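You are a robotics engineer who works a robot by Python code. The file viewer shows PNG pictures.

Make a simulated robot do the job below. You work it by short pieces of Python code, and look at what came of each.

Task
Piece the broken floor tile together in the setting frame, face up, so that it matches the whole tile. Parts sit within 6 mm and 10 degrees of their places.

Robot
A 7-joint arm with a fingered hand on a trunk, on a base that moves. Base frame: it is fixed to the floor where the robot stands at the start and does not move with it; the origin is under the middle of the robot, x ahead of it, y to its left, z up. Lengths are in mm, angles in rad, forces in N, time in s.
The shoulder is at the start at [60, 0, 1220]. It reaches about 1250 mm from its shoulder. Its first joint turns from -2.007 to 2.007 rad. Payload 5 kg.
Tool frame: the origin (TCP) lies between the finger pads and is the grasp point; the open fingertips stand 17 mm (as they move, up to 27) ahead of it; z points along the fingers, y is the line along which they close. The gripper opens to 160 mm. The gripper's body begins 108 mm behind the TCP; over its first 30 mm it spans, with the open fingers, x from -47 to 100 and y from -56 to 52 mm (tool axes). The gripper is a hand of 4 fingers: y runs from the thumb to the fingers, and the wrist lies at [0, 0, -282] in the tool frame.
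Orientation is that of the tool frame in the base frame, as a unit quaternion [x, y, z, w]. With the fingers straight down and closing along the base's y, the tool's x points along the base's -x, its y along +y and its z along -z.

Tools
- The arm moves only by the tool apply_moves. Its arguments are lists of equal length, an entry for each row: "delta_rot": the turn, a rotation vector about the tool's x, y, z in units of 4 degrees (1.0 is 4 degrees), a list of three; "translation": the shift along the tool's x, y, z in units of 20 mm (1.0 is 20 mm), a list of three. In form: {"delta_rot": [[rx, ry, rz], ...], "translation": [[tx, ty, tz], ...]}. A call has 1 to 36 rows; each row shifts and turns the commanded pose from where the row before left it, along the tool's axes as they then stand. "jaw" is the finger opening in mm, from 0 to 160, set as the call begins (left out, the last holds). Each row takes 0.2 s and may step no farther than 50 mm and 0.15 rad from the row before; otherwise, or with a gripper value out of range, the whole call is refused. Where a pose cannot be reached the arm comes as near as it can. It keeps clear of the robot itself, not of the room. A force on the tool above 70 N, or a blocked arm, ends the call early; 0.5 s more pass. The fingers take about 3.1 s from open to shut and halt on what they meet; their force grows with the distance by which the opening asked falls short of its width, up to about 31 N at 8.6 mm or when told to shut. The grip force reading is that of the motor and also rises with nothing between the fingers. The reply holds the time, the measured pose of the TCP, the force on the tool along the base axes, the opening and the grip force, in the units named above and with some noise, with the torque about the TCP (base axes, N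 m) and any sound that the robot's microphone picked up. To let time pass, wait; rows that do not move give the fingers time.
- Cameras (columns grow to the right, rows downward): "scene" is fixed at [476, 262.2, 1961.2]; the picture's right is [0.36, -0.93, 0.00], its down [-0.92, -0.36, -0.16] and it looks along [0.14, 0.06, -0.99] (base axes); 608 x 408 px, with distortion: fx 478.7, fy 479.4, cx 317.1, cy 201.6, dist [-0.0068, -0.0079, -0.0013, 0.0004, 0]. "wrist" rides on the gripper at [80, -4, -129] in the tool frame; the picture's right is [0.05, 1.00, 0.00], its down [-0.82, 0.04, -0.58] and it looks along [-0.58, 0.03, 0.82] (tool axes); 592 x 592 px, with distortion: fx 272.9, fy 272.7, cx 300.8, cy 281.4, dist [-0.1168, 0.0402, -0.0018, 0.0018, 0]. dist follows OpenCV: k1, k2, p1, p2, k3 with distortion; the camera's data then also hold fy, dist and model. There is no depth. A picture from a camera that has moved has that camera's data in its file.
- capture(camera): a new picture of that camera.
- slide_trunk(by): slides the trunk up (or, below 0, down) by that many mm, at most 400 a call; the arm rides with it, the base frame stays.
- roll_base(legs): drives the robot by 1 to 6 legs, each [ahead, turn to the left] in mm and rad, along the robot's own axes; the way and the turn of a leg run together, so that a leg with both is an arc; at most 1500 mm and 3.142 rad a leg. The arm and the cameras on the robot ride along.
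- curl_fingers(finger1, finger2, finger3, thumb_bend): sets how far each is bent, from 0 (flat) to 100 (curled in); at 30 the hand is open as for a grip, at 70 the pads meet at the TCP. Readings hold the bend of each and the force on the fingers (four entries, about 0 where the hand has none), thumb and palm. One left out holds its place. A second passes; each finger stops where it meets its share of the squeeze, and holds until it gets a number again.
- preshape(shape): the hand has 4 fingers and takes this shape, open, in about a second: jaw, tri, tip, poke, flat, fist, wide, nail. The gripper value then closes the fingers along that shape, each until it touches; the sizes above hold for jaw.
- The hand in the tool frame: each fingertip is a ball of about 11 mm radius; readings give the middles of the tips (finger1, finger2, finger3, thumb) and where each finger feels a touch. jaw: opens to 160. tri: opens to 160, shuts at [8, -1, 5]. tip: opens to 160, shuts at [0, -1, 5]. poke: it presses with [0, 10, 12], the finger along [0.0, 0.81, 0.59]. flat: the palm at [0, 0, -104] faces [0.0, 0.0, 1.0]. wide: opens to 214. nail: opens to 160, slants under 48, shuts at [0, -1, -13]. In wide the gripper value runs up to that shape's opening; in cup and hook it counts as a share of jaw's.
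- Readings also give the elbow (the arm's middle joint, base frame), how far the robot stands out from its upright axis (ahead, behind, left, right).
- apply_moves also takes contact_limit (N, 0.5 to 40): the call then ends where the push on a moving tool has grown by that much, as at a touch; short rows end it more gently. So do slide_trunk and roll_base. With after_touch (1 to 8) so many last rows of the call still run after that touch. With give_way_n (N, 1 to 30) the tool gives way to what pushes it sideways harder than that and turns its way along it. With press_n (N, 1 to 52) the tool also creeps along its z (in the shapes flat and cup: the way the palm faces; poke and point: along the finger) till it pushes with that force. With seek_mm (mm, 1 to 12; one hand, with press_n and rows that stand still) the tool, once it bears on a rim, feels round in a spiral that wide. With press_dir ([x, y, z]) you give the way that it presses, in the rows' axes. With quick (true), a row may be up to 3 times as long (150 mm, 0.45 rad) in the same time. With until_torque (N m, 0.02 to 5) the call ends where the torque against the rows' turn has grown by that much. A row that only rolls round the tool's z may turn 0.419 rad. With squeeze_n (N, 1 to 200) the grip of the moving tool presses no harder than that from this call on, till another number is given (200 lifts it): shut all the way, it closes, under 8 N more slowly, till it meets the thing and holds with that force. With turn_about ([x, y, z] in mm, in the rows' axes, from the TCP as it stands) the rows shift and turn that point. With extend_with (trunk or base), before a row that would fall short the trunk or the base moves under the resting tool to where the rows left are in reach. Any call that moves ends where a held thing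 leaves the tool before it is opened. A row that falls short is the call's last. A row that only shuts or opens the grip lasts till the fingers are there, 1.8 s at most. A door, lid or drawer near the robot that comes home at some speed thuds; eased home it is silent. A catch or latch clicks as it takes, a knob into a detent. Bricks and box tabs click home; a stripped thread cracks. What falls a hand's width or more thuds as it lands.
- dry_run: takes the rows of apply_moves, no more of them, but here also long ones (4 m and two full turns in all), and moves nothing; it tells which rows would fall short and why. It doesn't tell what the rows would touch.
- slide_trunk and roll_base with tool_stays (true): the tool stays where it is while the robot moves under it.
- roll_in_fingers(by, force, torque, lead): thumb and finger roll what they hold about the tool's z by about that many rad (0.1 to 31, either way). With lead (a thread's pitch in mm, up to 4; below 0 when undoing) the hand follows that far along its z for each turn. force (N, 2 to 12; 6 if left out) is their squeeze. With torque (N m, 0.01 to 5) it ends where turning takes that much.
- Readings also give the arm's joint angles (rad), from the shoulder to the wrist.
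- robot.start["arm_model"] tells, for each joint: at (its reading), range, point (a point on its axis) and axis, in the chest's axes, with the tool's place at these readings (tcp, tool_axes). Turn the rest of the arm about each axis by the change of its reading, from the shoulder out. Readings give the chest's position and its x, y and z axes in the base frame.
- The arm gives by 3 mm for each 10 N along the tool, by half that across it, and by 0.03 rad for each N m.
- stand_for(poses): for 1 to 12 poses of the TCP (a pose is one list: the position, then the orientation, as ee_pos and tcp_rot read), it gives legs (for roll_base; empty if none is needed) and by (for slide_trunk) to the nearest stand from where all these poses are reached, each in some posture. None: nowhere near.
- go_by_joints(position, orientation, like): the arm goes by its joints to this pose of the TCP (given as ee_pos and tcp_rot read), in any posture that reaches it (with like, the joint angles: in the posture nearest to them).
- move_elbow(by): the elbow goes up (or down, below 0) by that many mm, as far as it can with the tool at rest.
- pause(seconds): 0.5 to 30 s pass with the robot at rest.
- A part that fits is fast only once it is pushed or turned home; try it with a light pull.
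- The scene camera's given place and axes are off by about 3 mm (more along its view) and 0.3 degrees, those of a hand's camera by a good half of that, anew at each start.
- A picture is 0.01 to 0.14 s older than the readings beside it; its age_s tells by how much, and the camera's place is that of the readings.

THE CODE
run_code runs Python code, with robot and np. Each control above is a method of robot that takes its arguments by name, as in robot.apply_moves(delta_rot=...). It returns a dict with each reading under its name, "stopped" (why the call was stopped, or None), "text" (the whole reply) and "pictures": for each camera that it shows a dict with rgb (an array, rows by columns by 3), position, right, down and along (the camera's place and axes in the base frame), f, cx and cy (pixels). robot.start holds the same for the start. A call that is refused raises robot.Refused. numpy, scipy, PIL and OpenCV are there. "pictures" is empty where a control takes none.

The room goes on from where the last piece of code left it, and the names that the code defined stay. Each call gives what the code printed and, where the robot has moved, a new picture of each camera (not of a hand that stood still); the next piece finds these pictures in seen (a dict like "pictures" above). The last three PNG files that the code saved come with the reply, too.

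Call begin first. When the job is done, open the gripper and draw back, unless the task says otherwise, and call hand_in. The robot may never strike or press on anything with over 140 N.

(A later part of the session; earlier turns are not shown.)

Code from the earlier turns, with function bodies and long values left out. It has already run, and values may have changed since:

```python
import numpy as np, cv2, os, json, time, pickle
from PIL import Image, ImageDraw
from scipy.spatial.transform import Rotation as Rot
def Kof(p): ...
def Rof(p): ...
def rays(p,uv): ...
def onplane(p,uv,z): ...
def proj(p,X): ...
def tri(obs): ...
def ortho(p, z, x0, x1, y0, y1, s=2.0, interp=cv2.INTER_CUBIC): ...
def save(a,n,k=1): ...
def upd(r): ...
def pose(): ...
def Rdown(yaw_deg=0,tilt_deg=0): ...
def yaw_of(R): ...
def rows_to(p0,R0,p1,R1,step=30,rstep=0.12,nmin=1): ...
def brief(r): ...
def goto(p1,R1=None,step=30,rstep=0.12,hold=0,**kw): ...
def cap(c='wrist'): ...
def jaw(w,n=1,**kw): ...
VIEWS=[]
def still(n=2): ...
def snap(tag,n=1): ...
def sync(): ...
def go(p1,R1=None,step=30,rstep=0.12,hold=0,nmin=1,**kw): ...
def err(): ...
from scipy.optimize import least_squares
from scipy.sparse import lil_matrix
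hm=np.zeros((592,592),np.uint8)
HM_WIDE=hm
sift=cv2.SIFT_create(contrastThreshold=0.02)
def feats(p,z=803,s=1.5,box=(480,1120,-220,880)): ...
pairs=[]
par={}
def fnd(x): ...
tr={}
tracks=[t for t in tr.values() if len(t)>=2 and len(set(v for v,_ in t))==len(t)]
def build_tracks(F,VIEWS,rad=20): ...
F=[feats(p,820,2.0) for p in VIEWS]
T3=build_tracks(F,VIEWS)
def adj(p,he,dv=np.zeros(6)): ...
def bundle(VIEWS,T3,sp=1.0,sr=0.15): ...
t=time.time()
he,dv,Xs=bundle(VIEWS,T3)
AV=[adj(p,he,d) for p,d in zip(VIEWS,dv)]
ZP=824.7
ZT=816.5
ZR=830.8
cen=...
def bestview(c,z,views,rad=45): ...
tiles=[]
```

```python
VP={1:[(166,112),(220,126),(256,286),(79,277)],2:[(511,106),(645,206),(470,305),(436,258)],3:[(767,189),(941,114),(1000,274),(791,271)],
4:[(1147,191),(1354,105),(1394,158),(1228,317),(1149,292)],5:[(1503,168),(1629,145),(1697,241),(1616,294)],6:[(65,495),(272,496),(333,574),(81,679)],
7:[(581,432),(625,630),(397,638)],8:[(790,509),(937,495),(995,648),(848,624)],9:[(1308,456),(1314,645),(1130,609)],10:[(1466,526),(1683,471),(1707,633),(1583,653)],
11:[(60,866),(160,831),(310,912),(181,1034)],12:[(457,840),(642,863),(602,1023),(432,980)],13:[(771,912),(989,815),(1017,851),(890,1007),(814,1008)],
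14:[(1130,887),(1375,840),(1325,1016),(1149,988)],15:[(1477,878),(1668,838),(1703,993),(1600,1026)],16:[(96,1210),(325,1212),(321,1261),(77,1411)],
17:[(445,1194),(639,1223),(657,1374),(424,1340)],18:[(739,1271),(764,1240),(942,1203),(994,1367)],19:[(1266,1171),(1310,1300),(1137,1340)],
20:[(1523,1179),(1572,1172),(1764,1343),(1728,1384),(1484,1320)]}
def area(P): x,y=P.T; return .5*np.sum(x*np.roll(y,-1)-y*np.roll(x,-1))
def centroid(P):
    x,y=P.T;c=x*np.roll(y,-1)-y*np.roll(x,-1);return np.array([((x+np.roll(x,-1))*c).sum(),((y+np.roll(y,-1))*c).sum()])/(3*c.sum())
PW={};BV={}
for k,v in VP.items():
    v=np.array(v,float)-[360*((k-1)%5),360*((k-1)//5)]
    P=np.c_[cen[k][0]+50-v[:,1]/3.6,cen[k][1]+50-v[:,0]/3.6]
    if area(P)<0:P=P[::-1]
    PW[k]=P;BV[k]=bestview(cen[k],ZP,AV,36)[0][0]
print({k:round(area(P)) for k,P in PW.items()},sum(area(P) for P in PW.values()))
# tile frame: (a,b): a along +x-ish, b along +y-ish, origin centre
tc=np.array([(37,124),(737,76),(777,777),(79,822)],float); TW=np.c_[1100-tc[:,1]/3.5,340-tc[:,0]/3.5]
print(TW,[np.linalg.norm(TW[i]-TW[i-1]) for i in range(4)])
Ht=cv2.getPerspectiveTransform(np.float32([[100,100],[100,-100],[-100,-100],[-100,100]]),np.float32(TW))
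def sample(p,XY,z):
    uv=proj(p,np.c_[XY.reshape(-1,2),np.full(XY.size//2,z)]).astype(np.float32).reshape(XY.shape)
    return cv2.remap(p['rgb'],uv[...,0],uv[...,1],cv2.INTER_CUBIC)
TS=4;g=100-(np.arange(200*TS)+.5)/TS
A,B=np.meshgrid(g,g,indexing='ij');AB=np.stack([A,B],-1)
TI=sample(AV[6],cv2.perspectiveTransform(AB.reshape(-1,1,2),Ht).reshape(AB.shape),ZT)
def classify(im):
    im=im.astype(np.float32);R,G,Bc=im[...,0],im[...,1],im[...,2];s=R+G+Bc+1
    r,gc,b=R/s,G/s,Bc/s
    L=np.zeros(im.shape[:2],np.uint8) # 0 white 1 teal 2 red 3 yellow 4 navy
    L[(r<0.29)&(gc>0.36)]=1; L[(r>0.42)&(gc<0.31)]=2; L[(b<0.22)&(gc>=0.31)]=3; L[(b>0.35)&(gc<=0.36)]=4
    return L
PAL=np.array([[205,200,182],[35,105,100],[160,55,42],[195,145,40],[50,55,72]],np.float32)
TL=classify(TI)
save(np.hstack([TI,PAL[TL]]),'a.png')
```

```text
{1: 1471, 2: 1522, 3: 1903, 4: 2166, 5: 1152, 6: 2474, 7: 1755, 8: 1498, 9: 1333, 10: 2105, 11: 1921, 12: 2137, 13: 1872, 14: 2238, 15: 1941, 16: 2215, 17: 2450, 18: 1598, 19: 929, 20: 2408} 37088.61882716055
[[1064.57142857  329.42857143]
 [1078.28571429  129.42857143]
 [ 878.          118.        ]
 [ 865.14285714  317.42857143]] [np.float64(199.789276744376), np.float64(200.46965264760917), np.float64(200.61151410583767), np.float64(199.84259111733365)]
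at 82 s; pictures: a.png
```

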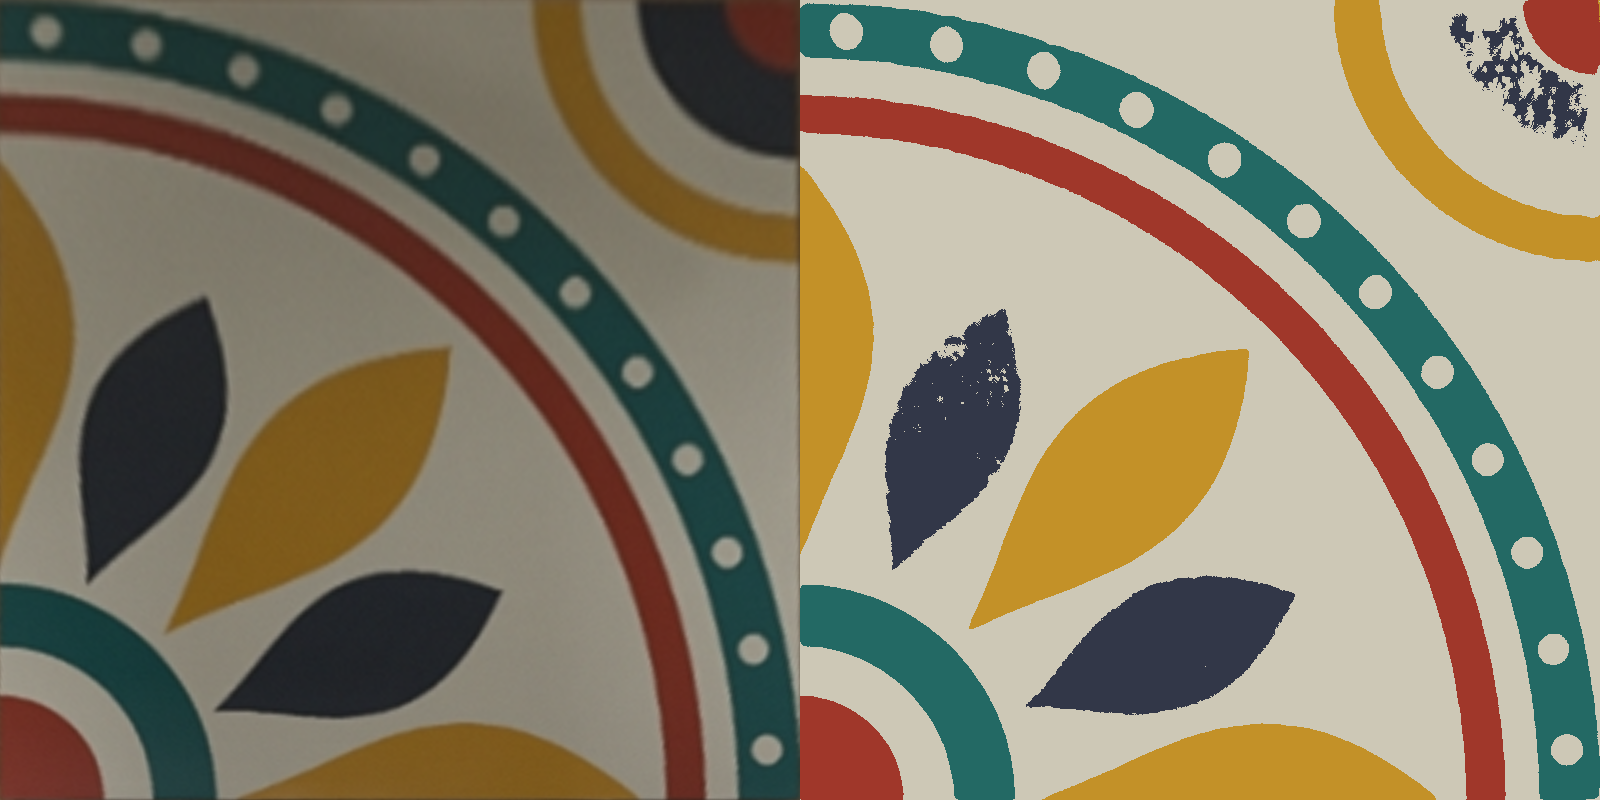

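```python
def relabel(im,L,mask=None,sig=40,it=3):
    im=im.astype(np.float32); m=np.ones(L.shape,np.float32) if mask is None else mask.astype(np.float32)
    for _ in range(it):
        pal=PAL[L]; w=m*np.isin(L,(0,3))
        ill=np.stack([cv2.GaussianBlur(im[...,c]*w,(0,0),sig)/(cv2.GaussianBlur(pal[...,c]*w,(0,0),sig)+1e-6) for c in range(3)],-1)
        n=im/np.maximum(ill,.1)
        L=np.argmin(((n[...,None,:]-PAL)**2).sum(-1),-1).astype(np.uint8)
    return L,n
L0=TL.copy();L0[(TL==0)&(TI.sum(-1)<170)]=4
TL,TN=relabel(TI,L0,sig=30)
TL=cv2.medianBlur(TL,5)
TC=PAL[TL]
def Rz2(a): c,s=np.cos(a),np.sin(a);return np.array([[c,-s],[s,c]])
def inpoly(P,X,margin=0):
    E=np.roll(P,-1,0)-P;N=np.c_[E[:,1],-E[:,0]]/np.linalg.norm(E,axis=1)[:,None]
    return (((X[...,None,:]-P)*N).sum(-1)).max(-1)<=-margin
def piece_img(k,th,s=1.0,R=50):
    # image in tile orientation: tile vec = Rz(th) * world vec
    g=R-(np.arange(int(2*R*s))+.5)/s;A,B=np.meshgrid(g,g,indexing='ij');AB=np.stack([A,B],-1)
    W=AB@Rz2(th)+centroid(PW[k])
    return sample(AV[BV[k]],W,ZP).astype(np.float32),inpoly(PW[k],W,0.8)
T1=cv2.resize(TC,(200,200),interpolation=cv2.INTER_AREA)
T1p=np.pad(T1,((50,50),(50,50),(0,0)),constant_values=0); T1p[:49]=T1p[-49:]=T1p[:,:49]=T1p[:,-49:]=[255,0,255]
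T1p[49,49:-49]=T1p[50,49:-49];T1p[-50,49:-49]=T1p[-51,49:-49];T1p[49:-49,49]=T1p[49:-49,50];T1p[49:-49,-50]=T1p[49:-49,-51]
CAND={}
for k in PW:
    res=[]
    for th in np.radians(np.arange(0,360,2)):
        im,m=piece_img(k,th)
        sc=cv2.matchTemplate(T1p,im,cv2.TM_SQDIFF,mask=np.repeat(m[...,None],3,2).astype(np.float32))/m.sum()
        mn=cv2.erode(sc,np.ones((15,15)))
        for r_,c_ in zip(*np.nonzero((sc==mn)&(sc<sc.min()*3))): res.append((sc[r_,c_],th,100-r_,100-c_))
    res.sort();out=[]
    for c in res:
        if all(np.hypot(c[2]-o[2],c[3]-o[3])>10 or abs((c[1]-o[1]+np.pi)%(2*np.pi)-np.pi)>.35 for o in out): out.append(c)
        if len(out)>=8:break
    CAND[k]=out;print(k,[(int(c[0]),round(np.degrees(c[1])),int(c[2]),int(c[3])) for c in out[:6]])
save(TC,'a.png')
```

```text
1 [(3603, 204, -24, -78), (3618, 220, 20, -52), (3699, 228, 39, -35), (3736, 234, 55, -16), (3764, 212, -1, -66), (3827, 242, 69, 6)]
2 [(603, 262, -14, 45), (662, 216, -79, 1), (735, 48, -47, 20), (2875, 94, -4, 80), (3544, 246, -23, 50), (4370, 30, -43, 10)]
3 [(5418, 164, -37, -69), (5461, 170, -15, -59), (5516, 186, 23, -32), (5564, 194, 39, -15), (5586, 178, 5, -47), (5647, 216, 73, 48)]
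4 [(5648, 130, 19, 57), (5681, 86, -47, -15), (6362, 152, 18, 60), (6447, 108, -45, -11), (6607, 324, -33, 65), (7993, 294, -76, 24)]
5 [(4832, 14, 7, 23), (4849, 330, -79, -30), (5141, 238, -7, -13), (5405, 36, 1, 25), (5843, 260, -2, -10), (5933, 80, -43, 52)]
6 [(421, 248, -4, 82), (457, 202, -45, 18), (1437, 56, -19, 46), (2972, 70, -9, 42), (4486, 312, 69, -70), (4714, 234, 7, 77)]
7 [(650, 114, 9, -36), (1855, 122, 26, -20), (1909, 108, -10, -49), (1964, 144, 63, 38), (1981, 130, 41, -2), (2002, 100, -29, -59)]
8 [(518, 2, -77, -55), (524, 46, 26, 7), (830, 6, -66, -53), (838, 58, 43, 36), (838, 14, -43, -46), (841, 62, 47, 46)]
9 [(837, 206, -40, 19), (879, 60, -21, 42), (1515, 14, -84, 0), (4146, 228, -45, 28), (4401, 82, -12, 37), (4408, 260, 6, 83)]
10 [(3117, 126, 7, -42), (3301, 110, -33, -65), (3344, 156, 64, 31), (3385, 118, -13, -55), (3511, 104, -55, -72), (3557, 148, 54, 11)]
11 [(282, 144, 5, -80), (1237, 168, 67, -25), (3048, 152, 27, -65), (3094, 174, 81, -3), (3687, 238, 29, 61), (3705, 192, -37, -19)]
12 [(1039, 14, -78, -75), (1259, 30, -33, -63), (1295, 60, 40, -7), (1304, 44, 7, -40), (1412, 74, 63, 33), (1440, 36, -12, -53)]
13 [(495, 66, -69, 42), (7566, 44, -66, 41), (7818, 110, -37, 81), (8304, 344, 46, -38), (8659, 84, 41, -58), (9095, 88, -33, 81)]
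14 [(324, 16, 50, -73), (650, 358, 60, -59), (730, 346, 70, -51), (5180, 324, 79, -47), (5301, 90, -38, 44), (6354, 212, -27, -12)]
15 [(2428, 146, -32, -24), (2439, 192, 36, 61), (3562, 170, 35, 54), (3665, 124, -39, -28), (4019, 134, 10, -81), (4086, 100, 22, 32)]
16 [(1072, 344, -8, 32), (3710, 332, -18, 35), (4325, 40, -54, 51), (4836, 308, -78, -20), (4976, 104, -33, 13), (5640, 92, -30, 2)]
17 [(819, 98, -69, 78), (5676, 80, -76, 70), (11024, 278, -50, 81), (11151, 212, -40, 65), (11474, 84, -1, -60), (11552, 112, 64, 8)]
18 [(644, 72, 78, 9), (963, 44, 9, -68), (1640, 66, 65, -13), (1929, 44, 28, -53), (4520, 60, 49, -34), (4796, 22, 6, -68)]
19 [(373, 26, -14, -73), (410, 34, 8, -60), (429, 64, 74, 16), (509, 56, 61, -7), (657, 42, 28, -45), (762, 50, 46, -26)]
20 [(4236, 42, 82, -56), (4386, 54, 73, -61), (4995, 70, 65, -68), (5182, 154, -31, 50), (6179, 346, -48, 32), (6255, 170, -22, 43)]
at 82 s; pictures: a.png
```

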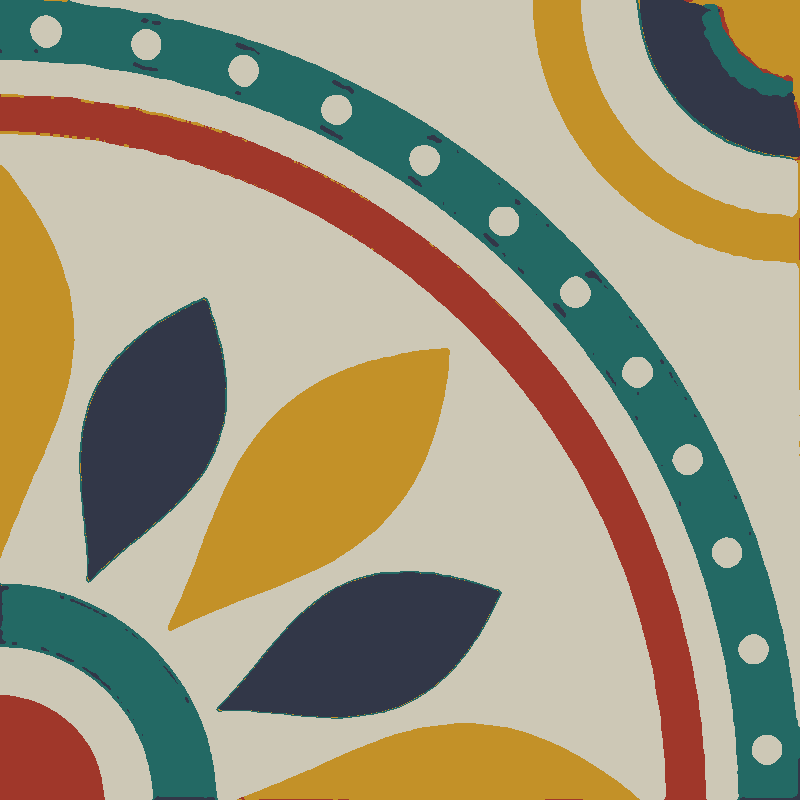

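```python
g=100-(np.arange(200*TS)+.5)/TS;A,B=np.meshgrid(g,g,indexing='ij')
r1=np.hypot(A+100,B-100);r2=np.hypot(A-100,B+100);an=np.arctan2(A+100,100-B)
def edges(r,lo,hi):
    b=np.arange(lo,hi,.25);prof=np.array([np.median(TI[(r>=x)&(r<x+.25)].astype(float),0) for x in b]);d=np.abs(np.diff(prof,axis=0)).sum(1);d=np.convolve(d,np.ones(5),'same')
    return [round(b[i]+.25,2) for i in range(4,len(d)-4) if d[i]==d[i-4:i+5].max() and d[i]>35]
print(edges(r1,10,58),edges(r1,160,205),edges(r2,5,75))
L=np.zeros_like(TL)
mid=(r1>56)&(r1<164);ye=cv2.medianBlur((TL==3).astype(np.uint8),5)>0;nv=cv2.medianBlur(np.isin(TL,(1,4)).astype(np.uint8),3)>0
L[mid&ye]=3;L[mid&nv]=4
L[r1<26]=2;L[(r1>38)&(r1<54)]=1;L[(r1>166.7)&(r1<176.5)]=2;L[(r1>184.7)&(r1<200)]=1
for i in range(12):
    t_=np.radians(3.75+7.5*i);L[np.hypot(A+100-192.2*np.sin(t_),100-B-192.2*np.cos(t_))<3.9]=0
L[r2<40]=4;L[r2<18]=2;L[(r2>54)&(r2<66)]=3
TL2=L;TC=PAL[L]
save(np.hstack([TC,.5*TC+.5*np.clip(TI*1.6,0,255)]),'a.png')
T1=cv2.resize(TC,(200,200),interpolation=cv2.INTER_AREA)
T1p=np.pad(np.pad(T1,((1,1),(1,1),(0,0)),mode='edge'),((49,49),(49,49),(0,0)),constant_values=-300)
def norm_piece(im,m):
    best=None
    for gch in np.arange(.5,1.3,.02):
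        d=(((im[m]/gch)[:,None]-PAL)**2).sum(-1).min(1).mean()
        if best is None or d<best[0]:best=(d,gch)
    return best[1]
GAIN={k:norm_piece(*piece_img(k,0)) for k in PW}
CAND={}
for k in PW:
    res=[]
    for th in np.radians(np.arange(0,360,1.5)):
        im,m=piece_img(k,th);im/=GAIN[k]
        sc=cv2.matchTemplate(T1p,im,cv2.TM_SQDIFF,mask=np.repeat(m[...,None],3,2).astype(np.float32))/m.sum()
        mn=cv2.erode(sc,np.ones((15,15)))
        for r_,c_ in zip(*np.nonzero((sc==mn)&(sc<sc.min()*3))): res.append((sc[r_,c_],th,100-r_,100-c_))
    res.sort();out=[]
    for c in res:
        if all(np.hypot(c[2]-o[2],c[3]-o[3])>10 or abs((c[1]-o[1]+np.pi)%(2*np.pi)-np.pi)>.35 for o in out): out.append(c)
        if len(out)>=12:break
    CAND[k]=out;print(k,[(int(c[0]),round(np.degrees(c[1])),int(c[2]),int(c[3])) for c in out[:6]])
def placed(k,c): return (PW[k]-centroid(PW[k]))@Rz2(c[1]).T+np.array(c[2:4])
g1=100-(np.arange(200)+.5);G1=np.stack(np.meshgrid(g1,g1,indexing='ij'),-1)
items=[(k,c) for k in PW for c in CAND[k]];M=np.array([inpoly(placed(k,c),G1).ravel() for k,c in items]).astype(np.float32);OV=M@M.T
from scipy.optimize import milp,LinearConstraint,Bounds
n=len(items);cons=[LinearConstraint(np.array([[it[0]==k for it in items] for k in PW]).astype(float),1,1)]
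rows=[]
for i in range(n):
    for j in range(i+1,n):
        if items[i][0]!=items[j][0] and OV[i,j]>250: a=np.zeros(n);a[[i,j]]=1;rows.append(a)
cons.append(LinearConstraint(np.array(rows),0,1))
s=milp([c[0]-CAND[k][0][0] for k,c in items],constraints=cons,integrality=np.ones(n),bounds=Bounds(0,1));print(s.message,s.fun)
if s.x is not None:
    SOL={items[i][0]:np.array(items[i][1],float) for i in np.nonzero(s.x>.5)[0]}
    def render(SOL,s=5):
        g=105-(np.arange(210*s)+.5)/s;G=np.stack(np.meshgrid(g,g,indexing='ij'),-1);out=np.zeros(G.shape[:2]+(3,))
        for k,c in SOL.items():
            W=(G-c[2:4])@Rz2(c[1])+centroid(PW[k]);m=inpoly(PW[k],W);out[m]=(sample(AV[BV[k]],W,ZP)/GAIN[k])[m]
        im=Image.fromarray(np.clip(out,0,255).astype(np.uint8));d=ImageDraw.Draw(im)
        for k,c in SOL.items(): d.text(((105-c[3])*s,(105-c[2])*s),str(k),fill='magenta',font_size=28,anchor='mm')
        return im
    render(SOL).save('b.png')
```

```text
[np.float64(26.0), np.float64(38.25), np.float64(54.0)] [np.float64(166.25), np.float64(176.0), np.float64(176.25), np.float64(184.5), np.float64(200.0)] [np.float64(40.0), np.float64(54.25), np.float64(66.25)]
1 [(2571, 242, 69, 5), (2660, 212, -1, -67), (2684, 204, -23, -78), (2690, 226, 39, -35), (2828, 234, 55, -16), (2832, 219, 20, -52)]
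2 [(204, 261, -14, 45), (235, 216, -79, 1), (276, 48, -47, 20), (2619, 248, -23, 50), (3436, 234, -74, -9), (3488, 138, 78, -64)]
3 [(2914, 178, 5, -47), (2942, 201, 53, 4), (2943, 216, 73, 47), (2962, 171, -16, -60), (3032, 208, 64, 24), (3073, 164, -36, -69)]
4 [(3476, 136, 26, 56), (3528, 92, -42, -21), (3831, 96, -29, -27), (3855, 141, 40, 60), (5393, 117, -37, -25), (5430, 162, 34, 58)]
5 [(493, 15, 8, 22), (513, 330, -79, -32), (824, 239, -9, -13), (1474, 93, 76, -33), (2113, 72, 80, -30), (2134, 218, -9, -14)]
6 [(319, 202, -45, 19), (388, 249, -4, 82), (1339, 56, -19, 46), (2773, 69, -9, 42), (4083, 237, 6, 77), (4157, 190, -41, 9)]
7 [(851, 114, 10, -36), (1753, 122, 26, -21), (1810, 99, -30, -60), (1855, 129, 41, -3), (1874, 136, 53, 16), (1880, 144, 63, 37)]
8 [(247, 46, 26, 6), (279, 2, -76, -55), (453, 6, -65, -53), (455, 58, 43, 35), (458, 14, -45, -47), (469, 18, -33, -42)]
9 [(150, 207, -40, 19), (250, 58, -21, 42), (751, 10, -85, 3), (2639, 222, -46, 29), (2772, 76, -11, 37), (3295, 21, -80, -8)]
10 [(551, 156, 64, 30), (673, 134, 25, -27), (704, 119, -12, -55), (769, 141, 40, -10), (786, 104, -56, -73), (820, 164, 72, 52)]
11 [(354, 144, 4, -81), (1281, 168, 67, -25), (3423, 152, 27, -65), (3708, 194, -37, -19), (3753, 239, 29, 61), (4918, 159, 48, -47)]
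12 [(559, 58, 40, -8), (606, 74, 63, 32), (625, 14, -78, -75), (657, 22, -55, -71), (679, 36, -12, -53), (833, 82, 70, 53)]
13 [(532, 66, -69, 42), (7302, 45, -66, 41), (8251, 344, 46, -39), (8607, 86, 41, -58), (9145, 78, 19, -75), (9188, 244, -54, -27)]
14 [(172, 15, 50, -73), (505, 352, 64, -56), (542, 4, 56, -64), (617, 338, 77, -48), (5613, 87, -39, 44), (6235, 212, -27, -13)]
15 [(457, 146, -32, -25), (475, 190, 36, 61), (1982, 124, -37, -29), (2003, 170, 36, 54), (2081, 152, -69, -41), (2098, 197, 22, 22)]
16 [(843, 344, -9, 32), (3327, 332, -20, 36), (4446, 105, -33, 14), (4546, 40, -54, 51), (5256, 93, -31, 4), (5303, 117, -38, 24)]
17 [(393, 99, -69, 78), (11318, 278, -50, 82), (11452, 252, -61, 63), (11578, 84, -2, -61), (11618, 105, 53, -10), (11696, 108, 60, 0)]
18 [(275, 72, 78, 8), (1199, 66, 65, -14), (1462, 45, 28, -54), (2577, 45, 18, -62), (3545, 60, 49, -34), (4020, 51, 76, 6)]
19 [(338, 42, 28, -45), (378, 50, 46, -27), (400, 57, 61, -7), (451, 64, 74, 15), (538, 27, -14, -73), (565, 72, 83, 38)]
20 [(418, 44, 81, -57), (814, 58, 72, -62), (2114, 78, 64, -69), (2892, 94, 58, -78), (5008, 148, -34, 53), (6349, 348, -51, 34)]
Optimization terminated successfully. (HiGHS Status 7: Optimal) 1955.0967441293806
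at 82 s; pictures: a.png, b.png
```

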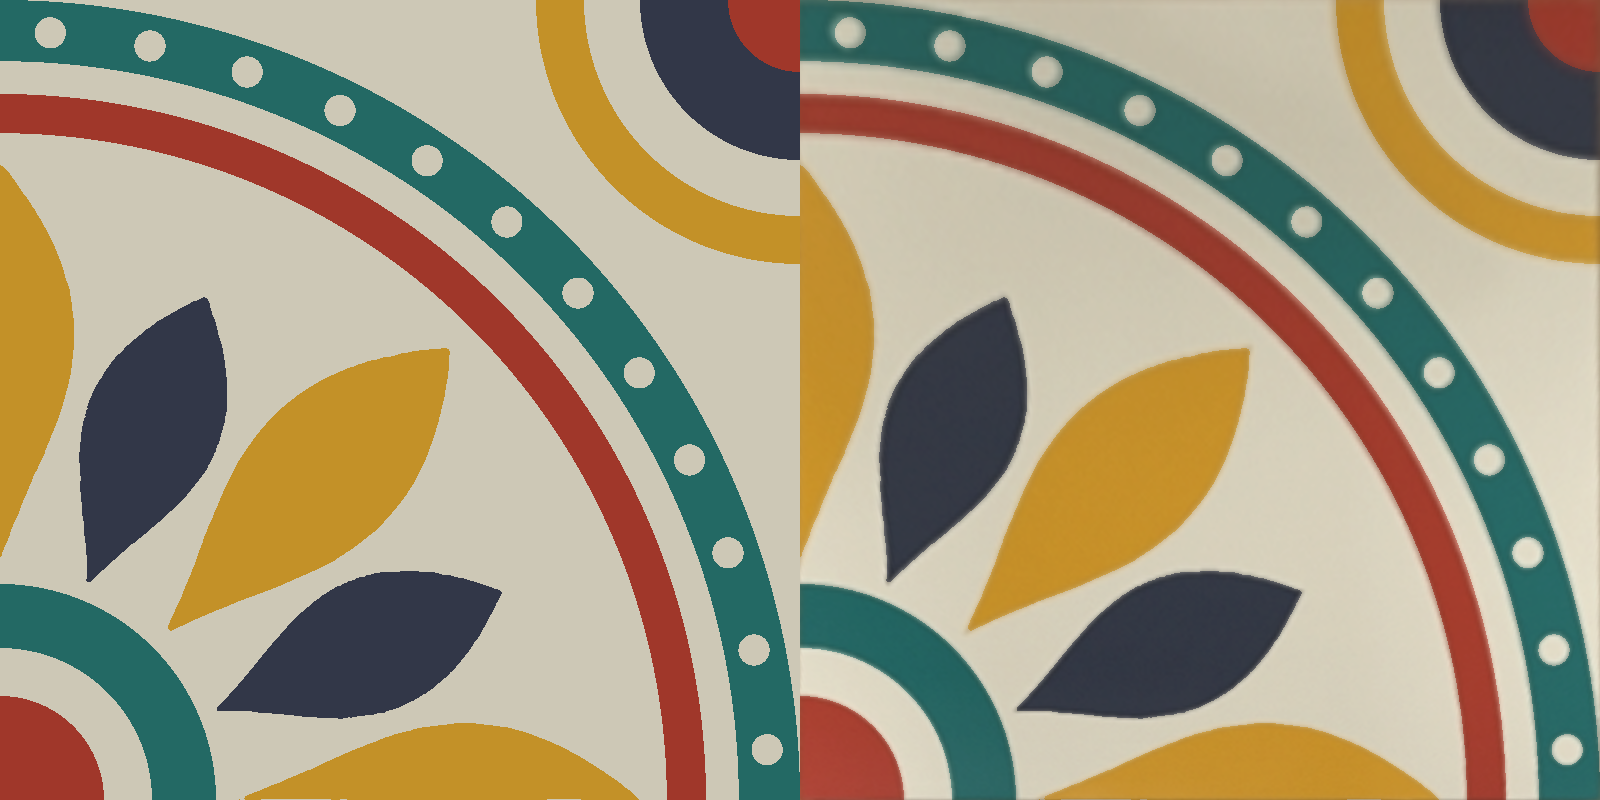

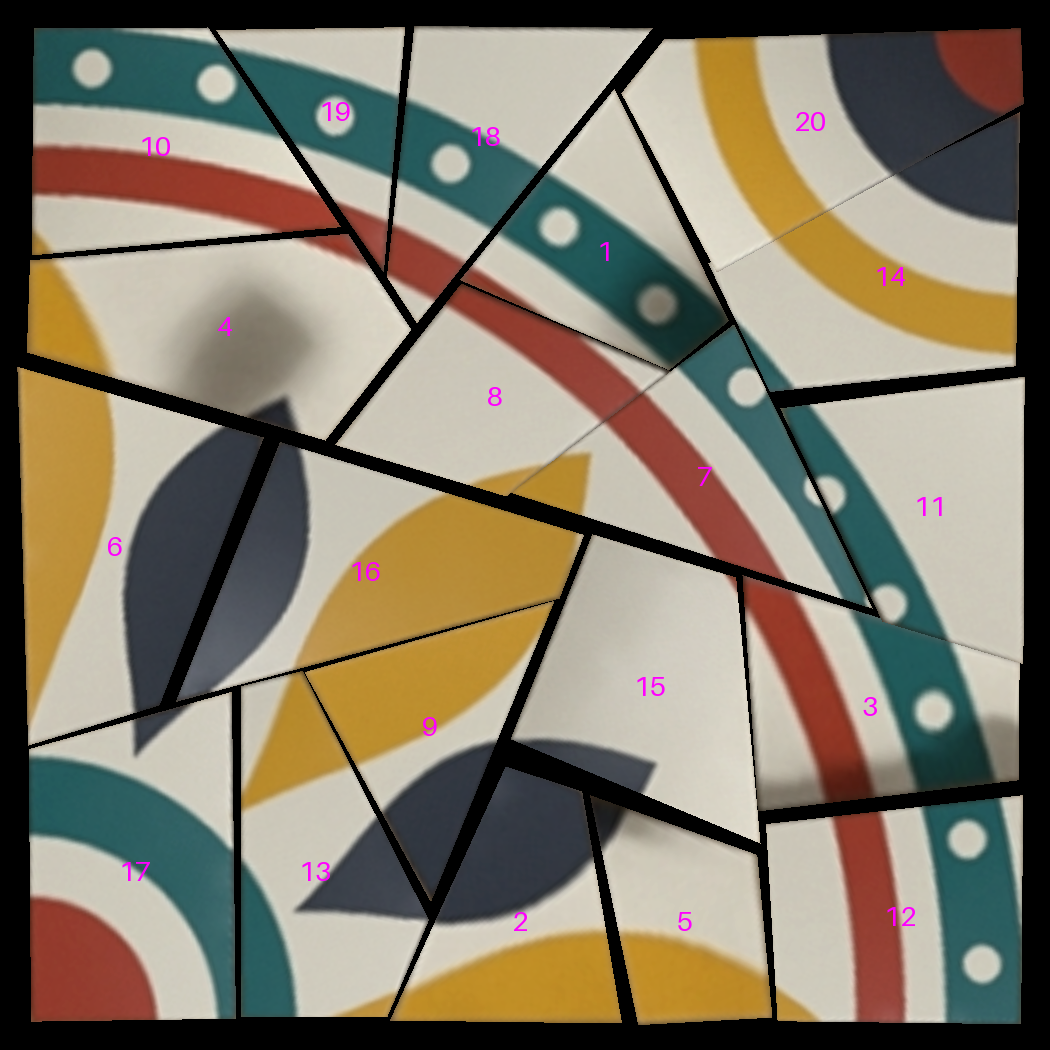

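```python
from scipy.ndimage import map_coordinates, gaussian_filter1d
lib4=r'''
def arc_pts(c,r,cin,cout,ds=1.2):
    t=np.arange(0,2*np.pi,ds/r);n=np.c_[np.cos(t),np.sin(t)];P=np.array(c)+r*n
    m=(np.abs(P)<99.5).all(1);return np.c_[P,n,np.full(len(t),cin),np.full(len(t),cout)][m]
def circle_model():
    c1=(-100,100);c2=(100,-100)
    E=[arc_pts(c1,26,2,0),arc_pts(c1,38,0,1),arc_pts(c1,54,1,0),arc_pts(c1,166,0,2),arc_pts(c1,176,2,0),arc_pts(c1,184,0,1),arc_pts(c1,200,1,0),
       arc_pts(c2,18,2,4),arc_pts(c2,40,4,0),arc_pts(c2,54,0,3),arc_pts(c2,66,3,0)]
    for i in range(12):
        t=np.radians(3.75+7.5*i);E.append(arc_pts((-100+192*np.sin(t),100-192*np.cos(t)),4,0,1))
    return np.vstack(E)
def prep(p):
    if 'f32' not in p: p['f32']=p['rgb'].astype(np.float32)
    return p['f32']
def measure(p,X,N,cin,cout,rng=2.0,mask=None):
    # X,N: 3D points and in-plane outward normals. cin/cout: expected colours (cout nan = unknown). returns image pos of edge, image normal, weight
    im=prep(p);u=proj(p,X);T=np.cross(N,np.array([0,0,1.])) ; ut=proj(p,X+T*.3)-u; un=proj(p,X+N*.3)-u
    ut/=np.linalg.norm(ut,axis=1)[:,None]+1e-9; n=np.c_[ut[:,1],-ut[:,0]]; n*=np.sign((n*un).sum(1))[:,None]
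    s=np.arange(-rng-2.5,rng+2.51,.25);Q=u[:,None,:]+s[None,:,None]*n[:,None,:]
    prof=sum(cv2.remap(im,(Q[...,0]+o*ut[:,None,0]).astype(np.float32),(Q[...,1]+o*ut[:,None,1]).astype(np.float32),cv2.INTER_CUBIC) for o in(-.6,0,.6))/3
    g=gaussian_filter1d(prof,2.0,axis=1,order=1)*4
    d=cout-cin;unk=np.isnan(d[:,0]);d=np.nan_to_num(d);d/=np.linalg.norm(d,axis=1)[:,None]+1e-9
    sc=(g*d[:,None,:]).sum(-1)
    ci=cin/np.linalg.norm(cin,axis=1)[:,None]
    gm=np.linalg.norm(g,axis=-1)
    bright=cin.sum(1)>300
    gm=np.where((bright[:,None])&((g*ci[:,None,:]).sum(-1)>0),0,gm)
    sc[unk]=gm[unk]
    sc2=sc.copy();sc2[:,np.abs(s)>rng]=-1e9
    i=np.argmax(sc2,1);a=np.arange(len(i));y0,y1,y2=sc[a,i-1],sc[a,i],sc[a,i+1]
    ok=(y1>=y0)&(y1>=y2)&(y1>6)&(u.min(1)>6)&(u.max(1)<585)
    off=s[i]+.25*np.clip(.5*(y0-y2)/np.minimum(y0-2*y1+y2,-1e-6),-1,1)
    # the colour just inside must be of the expected hue
    ins=prof[a,np.maximum(i-8,0)];ins_n=ins/(np.linalg.norm(ins,axis=1)[:,None]+1e-6)
    ok&=(ins_n*ci).sum(1)>0.975
    ok&=np.linalg.norm(ins,axis=1)>0.3*np.linalg.norm(cin,axis=1)
    if mask is not None:
        ui=np.clip(u,0,591).astype(int);ok&=mask[ui[:,1],ui[:,0]]==0
    w=np.clip(y1/40,0,1)*ok
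    return u+off[:,None]*n,n,w
'''
open('lib4.py','w').write(lib4);exec(lib4)
CM=circle_model()
# refine tile pose (6 dof) in views 5,6
def T6(x): return Rot.from_rotvec(x[3:]).as_matrix(),x[:3]
def fit6(p,E,x0,rngs=(3,2,1.2),mask=None,prior=None):
    X0=np.c_[E[:,:2],np.zeros(len(E))];N0=np.c_[E[:,2:4],np.zeros(len(E))]
    cin=PAL[E[:,4].astype(int)];cout=np.where(E[:,5:6]<0,np.nan,PAL[E[:,5].astype(int)])
    x=np.array(x0,float)
    for rg in rngs:
        R,t=T6(x);q,n,w=measure(p,X0@R.T+t,N0@R.T,cin,cout,rg,mask)
        def f(x):
            R,t=T6(x);return ((proj(p,X0@R.T+t)-q)*n).sum(1)*w
        s=least_squares(f,x,loss='soft_l1',f_scale=.2,x_scale=[1,1,1,.02,.02,.02]);x=s.x
    return x,np.sqrt((s.fun**2).sum()/(w**2).sum()),(w>0).sum(),len(w)
TP={}
for v in (5,6):
    x,rms,a,b=fit6(AV[v],CM,[971.5,223.5,816.5,0,0,np.radians(3.6)]);TP[v]=x;print(v,x[:3].round(2),np.degrees(x[3:]).round(2),rms,a,b)
# leaf profile
R_,t_=T6(TP[6])
import matplotlib;matplotlib.use('Agg');import matplotlib.pyplot as plt
fig,ax=plt.subplots(figsize=(14,6));LP={}
for ang,col in ((0,3),(22.5,4),(45,3),(67.5,4),(90,3)):
    a_=np.radians(ang);e=np.array([np.sin(a_),-np.cos(a_)]);f_=np.array([np.cos(a_),np.sin(a_)])
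    for sg in (1,-1):
        if (ang==0 and sg<0) or (ang==90 and sg>0):continue
        rr=np.arange(56,164,.5);ss=np.arange(0,24,.1)
        P=np.array([-100,100])+rr[:,None,None]*e+sg*ss[None,:,None]*f_
        X=np.c_[P.reshape(-1,2),np.zeros(P.size//2)]@R_.T+t_;uv=proj(AV[6],X).astype(np.float32).reshape(P.shape)
        pr=cv2.remap(prep(AV[6]),uv[...,0],uv[...,1],cv2.INTER_CUBIC);gg=gaussian_filter1d(pr@(PAL[0]-PAL[col])/np.linalg.norm(PAL[0]-PAL[col]),4,axis=1,order=1)
        gg[:,:3]=0;w=ss[gg.argmax(1)];w[gg.max(1)<1.5]=np.nan;LP[ang,sg]=w;ax.plot(rr,w,'.',ms=3,label=str((ang,sg)))
ax.legend();ax.grid();fig.savefig('a.png')
```

```text
5 [971.38 223.9  817.06] [0.08 0.05 3.6 ] 0.18392333904900554 1522 1559
6 [971.36 223.98 817.08] [-0.07 -0.03  3.69] 0.1938076230707058 1551 1559
Traceback (most recent call last):
  File "code17", line 63, in <module>
    import matplotlib;matplotlib.use('Agg');import matplotlib.pyplot as plt
    ^^^^^^^^^^^^^^^^^
ModuleNotFoundError: No module named 'matplotlib'
at 82 s; pictures: none, as the robot has not moved
```

```python
LP={}
for ang,col in ((0,3),(22.5,4),(45,3),(67.5,4),(90,3)):
    a_=np.radians(ang);e=np.array([np.sin(a_),-np.cos(a_)]);f_=np.array([np.cos(a_),np.sin(a_)])
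    for sg in (1,-1):
        if (ang==0 and sg<0) or (ang==90 and sg>0):continue
        rr=np.arange(56,164,.5);ss=np.arange(0,22,.1)
        P=np.array([-100,100])+rr[:,None,None]*e+sg*ss[None,:,None]*f_
        X=np.c_[P.reshape(-1,2),np.zeros(P.size//2)]@R_.T+t_;uv=proj(AV[6],X).astype(np.float32).reshape(P.shape)
        pr=cv2.remap(prep(AV[6]),uv[...,0],uv[...,1],cv2.INTER_CUBIC);gg=gaussian_filter1d(pr@(PAL[0]-PAL[col])/np.linalg.norm(PAL[0]-PAL[col]),4,axis=1,order=1)
        gg[:,:3]=0;w=ss[gg.argmax(1)];w[gg.max(1)<1.5]=np.nan;LP[ang,sg]=w
print(list(LP))
print(np.c_[rr,np.array(list(LP.values())).T][::6].round(1))
```

```text
[(0, 1), (22.5, 1), (22.5, -1), (45, 1), (45, -1), (67.5, 1), (67.5, -1), (90, -1)]
[[ 56.    0.5   nan   nan   nan   nan   nan   nan   0.5]
 [ 59.    0.5   0.7   0.8   0.8   0.7   1.    0.7   0.6]
 [ 62.    1.5   1.7   1.8   1.5   1.2   1.9   1.6   1.2]
 [ 65.    2.5   3.2   3.    2.6   2.3   3.1   3.    2.5]
 [ 68.    3.8   4.6   4.6   3.4   3.4   4.7   4.3   3.5]
 [ 71.    5.    6.2   6.2   4.8   4.7   6.2   5.9   5. ]
 [ 74.    6.2   7.9   7.6   6.2   6.    8.    7.7   6.1]
 [ 77.    7.4   9.4   9.3   7.4   7.1   9.4   9.2   7.4]
 [ 80.    8.8  10.9  10.7   8.8   8.6  11.1  10.7   8.5]
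 [ 83.   10.1  12.3  12.3  10.2  10.2  12.4  12.2  10. ]
 [ 86.   11.5  13.7  13.7  11.5  11.4  13.7  13.5  11.5]
 [ 89.   12.8  14.7  14.5  12.6  12.5  14.8  14.5  12.6]
 [ 92.   14.   15.6  15.4  13.9  13.7  15.6  15.5  13.9]
 [ 95.   15.2  16.3  16.1  15.1  14.9  16.3  16.3  15.2]
 [ 98.   16.1  16.8  16.6  16.   16.   16.6  16.7  16. ]
 [101.   17.   16.9  16.8  17.   17.   16.9  16.8  16.9]
 [104.   17.8  16.8  16.7  17.7  17.6  16.8  16.7  17.8]
 [107.   18.2  16.4  16.3  18.2  18.2  16.3  16.4  18.4]
 [110.   18.7  15.7  15.7  18.8  18.6  15.8  15.8  18.7]
 [113.   19.   14.6  14.8  18.9  18.9  15.   14.9  19. ]
 [116.   19.2  13.7  13.7  19.1  19.1  13.8  13.8  19.1]
 [119.   19.   12.   12.3  19.1  18.8  12.4  12.4  19.2]
 [122.   18.6  10.7  10.6  18.7  18.7  10.9  10.8  18.7]
 [125.   18.3   8.8   8.7  18.3  18.3   9.1   9.   18.3]
 [128.   17.7   6.7   6.6  17.7  17.7   6.6   6.6  17.8]
 [131.   16.9   4.1   4.3  17.   16.9   4.    4.4  16.8]
 [134.   15.7   1.5   1.6  15.8  15.8   1.3   2.   15.9]
 [137.   14.6   nan   nan  14.6  14.6   nan   nan  14.7]
 [140.   13.3   nan   nan  13.4  13.2   nan   nan  13.4]
 [143.   11.6   nan   nan  11.9  11.7   nan   nan  11.7]
 [146.    9.9   nan   nan  10.   10.    nan   nan  10.1]
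 [149.    8.    nan   nan   8.    8.2   nan   nan   8.1]
 [152.    6.    nan   nan   6.    6.1   nan   nan   6. ]
 [155.    3.9   nan   nan   3.6   4.    nan   nan   3.9]
 [158.    1.6   nan   nan   1.4   1.4   nan   nan   1.1]
 [161.    0.5   nan   nan   nan   nan   nan   nan   0.6]]
at 82 s; pictures: none, as the robot has not moved
```

```python
LEAF={}
for col,keys,lo,hi in ((3,[(0,1),(45,1),(45,-1),(90,-1)],63,157),(4,[(22.5,1),(22.5,-1),(67.5,1),(67.5,-1)],62,133)):
    w=np.nanmedian([LP[k] for k in keys],0);m=(rr>=lo)&(rr<=hi);LEAF[col]=(np.polynomial.Polynomial.fit(rr[m],w[m],7),lo,hi)
E=[CM]
for ang,col in ((0,3),(22.5,4),(45,3),(67.5,4),(90,3)):
    a_=np.radians(ang);e=np.array([np.sin(a_),-np.cos(a_)]);f_=np.array([np.cos(a_),np.sin(a_)]);po,lo,hi=LEAF[col];r_=np.arange(lo,hi,1.1)
    for sg in(1,-1):
        P=np.array([-100,100])+r_[:,None]*e+sg*po(r_)[:,None]*f_;N=sg*f_-po.deriv()(r_)[:,None]*e;N/=np.linalg.norm(N,axis=1)[:,None]
        E.append(np.c_[P,N,np.full(len(P),col),np.zeros(len(P))][(np.abs(P)<99.5).all(1)])
PM=np.vstack(E)
def tcol(P): i=np.clip(((100-P)*TS).astype(int),0,799);return TL2[i[...,0],i[...,1]]
def outline(poly,ds=1.2,end=2.0):
    out=[]
    for i in range(len(poly)):
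        a,b=poly[i],poly[(i+1)%len(poly)];l=np.linalg.norm(b-a);t=(b-a)/l;n=np.array([t[1],-t[0]])
        s=np.arange(end,l-end,ds);P=a+s[:,None]*t
        c=tcol(P-.5*n);ok=np.ones(len(P),bool)
        for dn,dt in((2.2,0),(.5,1.3),(.5,-1.3),(1.3,0)): ok&=tcol(P-dn*n+dt*t)==c
        ok&=inpoly(poly,P-2*n,.8)
        out.append(np.c_[P,np.tile(n,(len(P),1)),c,np.full(len(P),-1-i)][ok])
    return np.vstack(out)
def piece_edges(poly): return np.vstack([PM[inpoly(poly,PM[:,:2],1.8)],outline(poly)])
def lines_of(poly):
    E=np.roll(poly,-1,0)-poly;an=np.arctan2(-E[:,0],E[:,1]);N=np.c_[np.cos(an),np.sin(an)];return an,(N*poly).sum(1)
def poly_of(an,d):
    N=np.c_[np.cos(an),np.sin(an)];return np.array([np.linalg.solve(N[[i-1,i]],d[[i-1,i]]) for i in range(len(an))])
POLY={k:placed(k,SOL[k]) for k in PW}
# pose of a piece: world = Rz(th)*(tile - c0) + t
C0={k:centroid(POLY[k]) for k in PW}
POSE={k:np.r_[centroid(PW[k]),-SOL[k][1]] for k in PW}
def toW(k,pose,P,z): return np.c_[(P-C0[k])@Rz2(pose[2]).T+pose[:2],np.full(len(P),z)]
def cols(E): return PAL[E[:,4].astype(int)],np.where(E[:,5:6]<0,np.nan,PAL[np.maximum(E[:,5],0).astype(int)])
PV={}
for k in PW:
    o,s=bestview(cen[k],ZP,AV,28);PV[k]=[int(v) for v,ss in zip(o,s) if ss>.62*s[0]][:6]
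def fit_piece(k,rngs=(3.5,2.5,1.5,1.2,1.2)):
    vs=PV[k];poly=POLY[k];po=np.tile(np.r_[POSE[k],ZP],(len(vs),1))
    for it,rg in enumerate(rngs):
        E=piece_edges(poly);cin,cout=cols(E);an,d=lines_of(poly);ne=len(an);M=[]
        for v,ps in zip(vs,po):
            X=toW(k,ps,E[:,:2],ps[3]);N=np.c_[E[:,2:4]@Rz2(ps[2]).T,np.zeros(len(E))]
            M.append(measure(AV[v],X,N,cin,cout,rg,HM_WIDE))
        ei=(-1-E[:,5]).astype(int);isout=E[:,5]<0;ei[~isout]=0
        mids=(poly+np.roll(poly,-1,0))/2;tl=(E[:,:2]-mids[ei]);tl=tl[:,0]*-E[:,3]+tl[:,1]*E[:,2]
        def f(x):
            sh=(x[:ne][ei]+x[ne:2*ne][ei]*tl)*isout;P=E[:,:2]+sh[:,None]*E[:,2:4];ps=x[2*ne:].reshape(-1,4);r=[]
            for v,p_,(q,n,w) in zip(vs,ps,M): r.append(((proj(AV[v],toW(k,p_,P,p_[3]))-q)*n).sum(1)*w)
            return np.r_[np.concatenate(r),x[:ne]*(.3 if it else 10),x[ne:2*ne]*(5 if it else 300),(ps[:,3]-ZP)*2,(ps[:,2]-ps[:,2].mean())*100]
        s=least_squares(f,np.r_[np.zeros(2*ne),po.ravel()],loss='soft_l1',f_scale=.2,x_scale='jac')
        x=s.x;po=x[2*ne:].reshape(-1,4);N=np.c_[np.cos(an),np.sin(an)];an2=an-x[ne:2*ne];N2=np.c_[np.cos(an2),np.sin(an2)]
        poly=poly_of(an2,((mids+x[:ne,None]*N)*N2).sum(1))
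    return poly,po,np.sqrt(np.mean(s.fun**2)),[int(sum((m[2][isout&(ei==i)]>0).sum() for m in M)) for i in range(ne)]
FITS={}
for k in PW:
    FITS[k]=fit_piece(k);print(k,PV[k],FITS[k][1].mean(0).round(2),FITS[k][1].std(0).round(3),round(FITS[k][2],3),FITS[k][3],round(area(FITS[k][0])))
def draw_polys(PO,s=5):
    im=Image.new('RGB',(210*s,210*s));d=ImageDraw.Draw(im)
    for k,P in PO.items(): d.polygon([((105-b)*s,(105-a)*s) for a,b in P],fill=(200,200,180));c=centroid(P);d.text(((105-c[1])*s,(105-c[0])*s),str(k),fill='magenta',font_size=28,anchor='mm')
    return im
draw_polys({k:f[0] for k,f in FITS.items()}).save('a.png')
```

```text
code19:4: RuntimeWarning: All-NaN slice encountered
  w=np.nanmedian([LP[k] for k in keys],0);m=(rr>=lo)&(rr<=hi);LEAF[col]=(np.polynomial.Polynomial.fit(rr[m],w[m],7),lo,hi)
1 [11, 10, 12] [790.97 796.    -4.09 824.05] [0.18  0.256 0.    0.414] 0.227 [99, 71, 26, 107] 1505
2 [10, 11, 13] [799.92 711.34  -3.77 824.71] [0.011 0.091 0.001 0.108] 0.114 [36, 117, 108, 93] 1594
3 [9, 10, 14, 13] [812.8  608.58  -2.86 824.46] [0.168 0.233 0.001 0.166] 0.166 [152, 130, 123, 65] 1914
4 [9, 8, 7, 14, 15] [817.33 526.24  -2.46 824.77] [0.136 0.045 0.001 0.23 ] 0.103 [68, 215, 65, 194, 105] 2203
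5 [8, 7, 15] [826.38 431.39  -5.72 824.7 ] [0.095 0.048 0.001 0.064] 0.088 [60, 69, 69, 88] 1166
6 [11, 10, 12] [716.79 800.46  -4.32 824.63] [0.077 0.147 0.    0.155] 0.102 [168, 52, 138, 98] 2504
7 [10, 11, 9, 13] [713.95 692.59  -2.   824.83] [0.041 0.068 0.001 0.093] 0.168 [150, 134, 192] 1779
8 [9, 10, 14, 13] [731.87 608.21  -0.81 824.61] [0.094 0.177 0.001 0.197] 0.106 [91, 114, 112, 91] 1494
9 [9, 8, 7, 14, 15] [733.38 510.81  -3.61 824.71] [0.07  0.079 0.001 0.059] 0.099 [200, 174, 196] 1357
10 [8, 7, 9, 15] [745.28 421.5   -2.98 824.69] [0.062 0.111 0.001 0.114] 0.232 [55, 103, 170, 91] 2143
11 [12, 13, 19] [639.91 790.41  -2.52 824.79] [0.126 0.1   0.001 0.211] 0.148 [108, 93, 47, 135] 1908
12 [13, 12, 18, 19] [644.87 695.89  -0.25 823.93] [0.206 0.136 0.001 0.285] 0.243 [115, 94, 122, 115] 2190
13 [14, 13, 17, 18] [650.17 605.19  -1.15 824.73] [0.058 0.083 0.001 0.065] 0.101 [52, 142, 24, 175, 56] 1902
14 [14, 7, 15, 17, 16] [660.64 514.29  -0.28 824.75] [0.043 0.131 0.001 0.336] 0.13 [183, 159, 211, 71] 2270
15 [7, 15, 14, 16] [666.95 416.05  -2.53 824.66] [0.07  0.114 0.001 0.352] 0.114 [88, 140, 150, 164] 2049
16 [19, 18] [552.17 777.9   -5.99 824.68] [0.06  0.007 0.001 0.055] 0.148 [110, 0, 88, 81] 2255
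17 [18, 19, 17] [565.   687.8   -1.71 824.43] [0.126 0.222 0.001 0.201] 0.135 [150, 77, 108, 81] 2457
18 [17, 18] [577.49 592.26  -1.26 824.18] [0.009 0.275 0.001 0.089] 0.217 [74, 64, 12, 100] 1628
19 [17, 16] [574.91 501.08  -1.24 824.51] [0.015 0.048 0.001 0.155] 0.213 [60, 58, 70] 943
20 [16, 17] [587.47 415.45  -0.76 824.89] [0.098 0.191 0.    0.137] 0.1 [82, 18, 97, 18, 62] 2416
at 82 s; pictures: a.png
```

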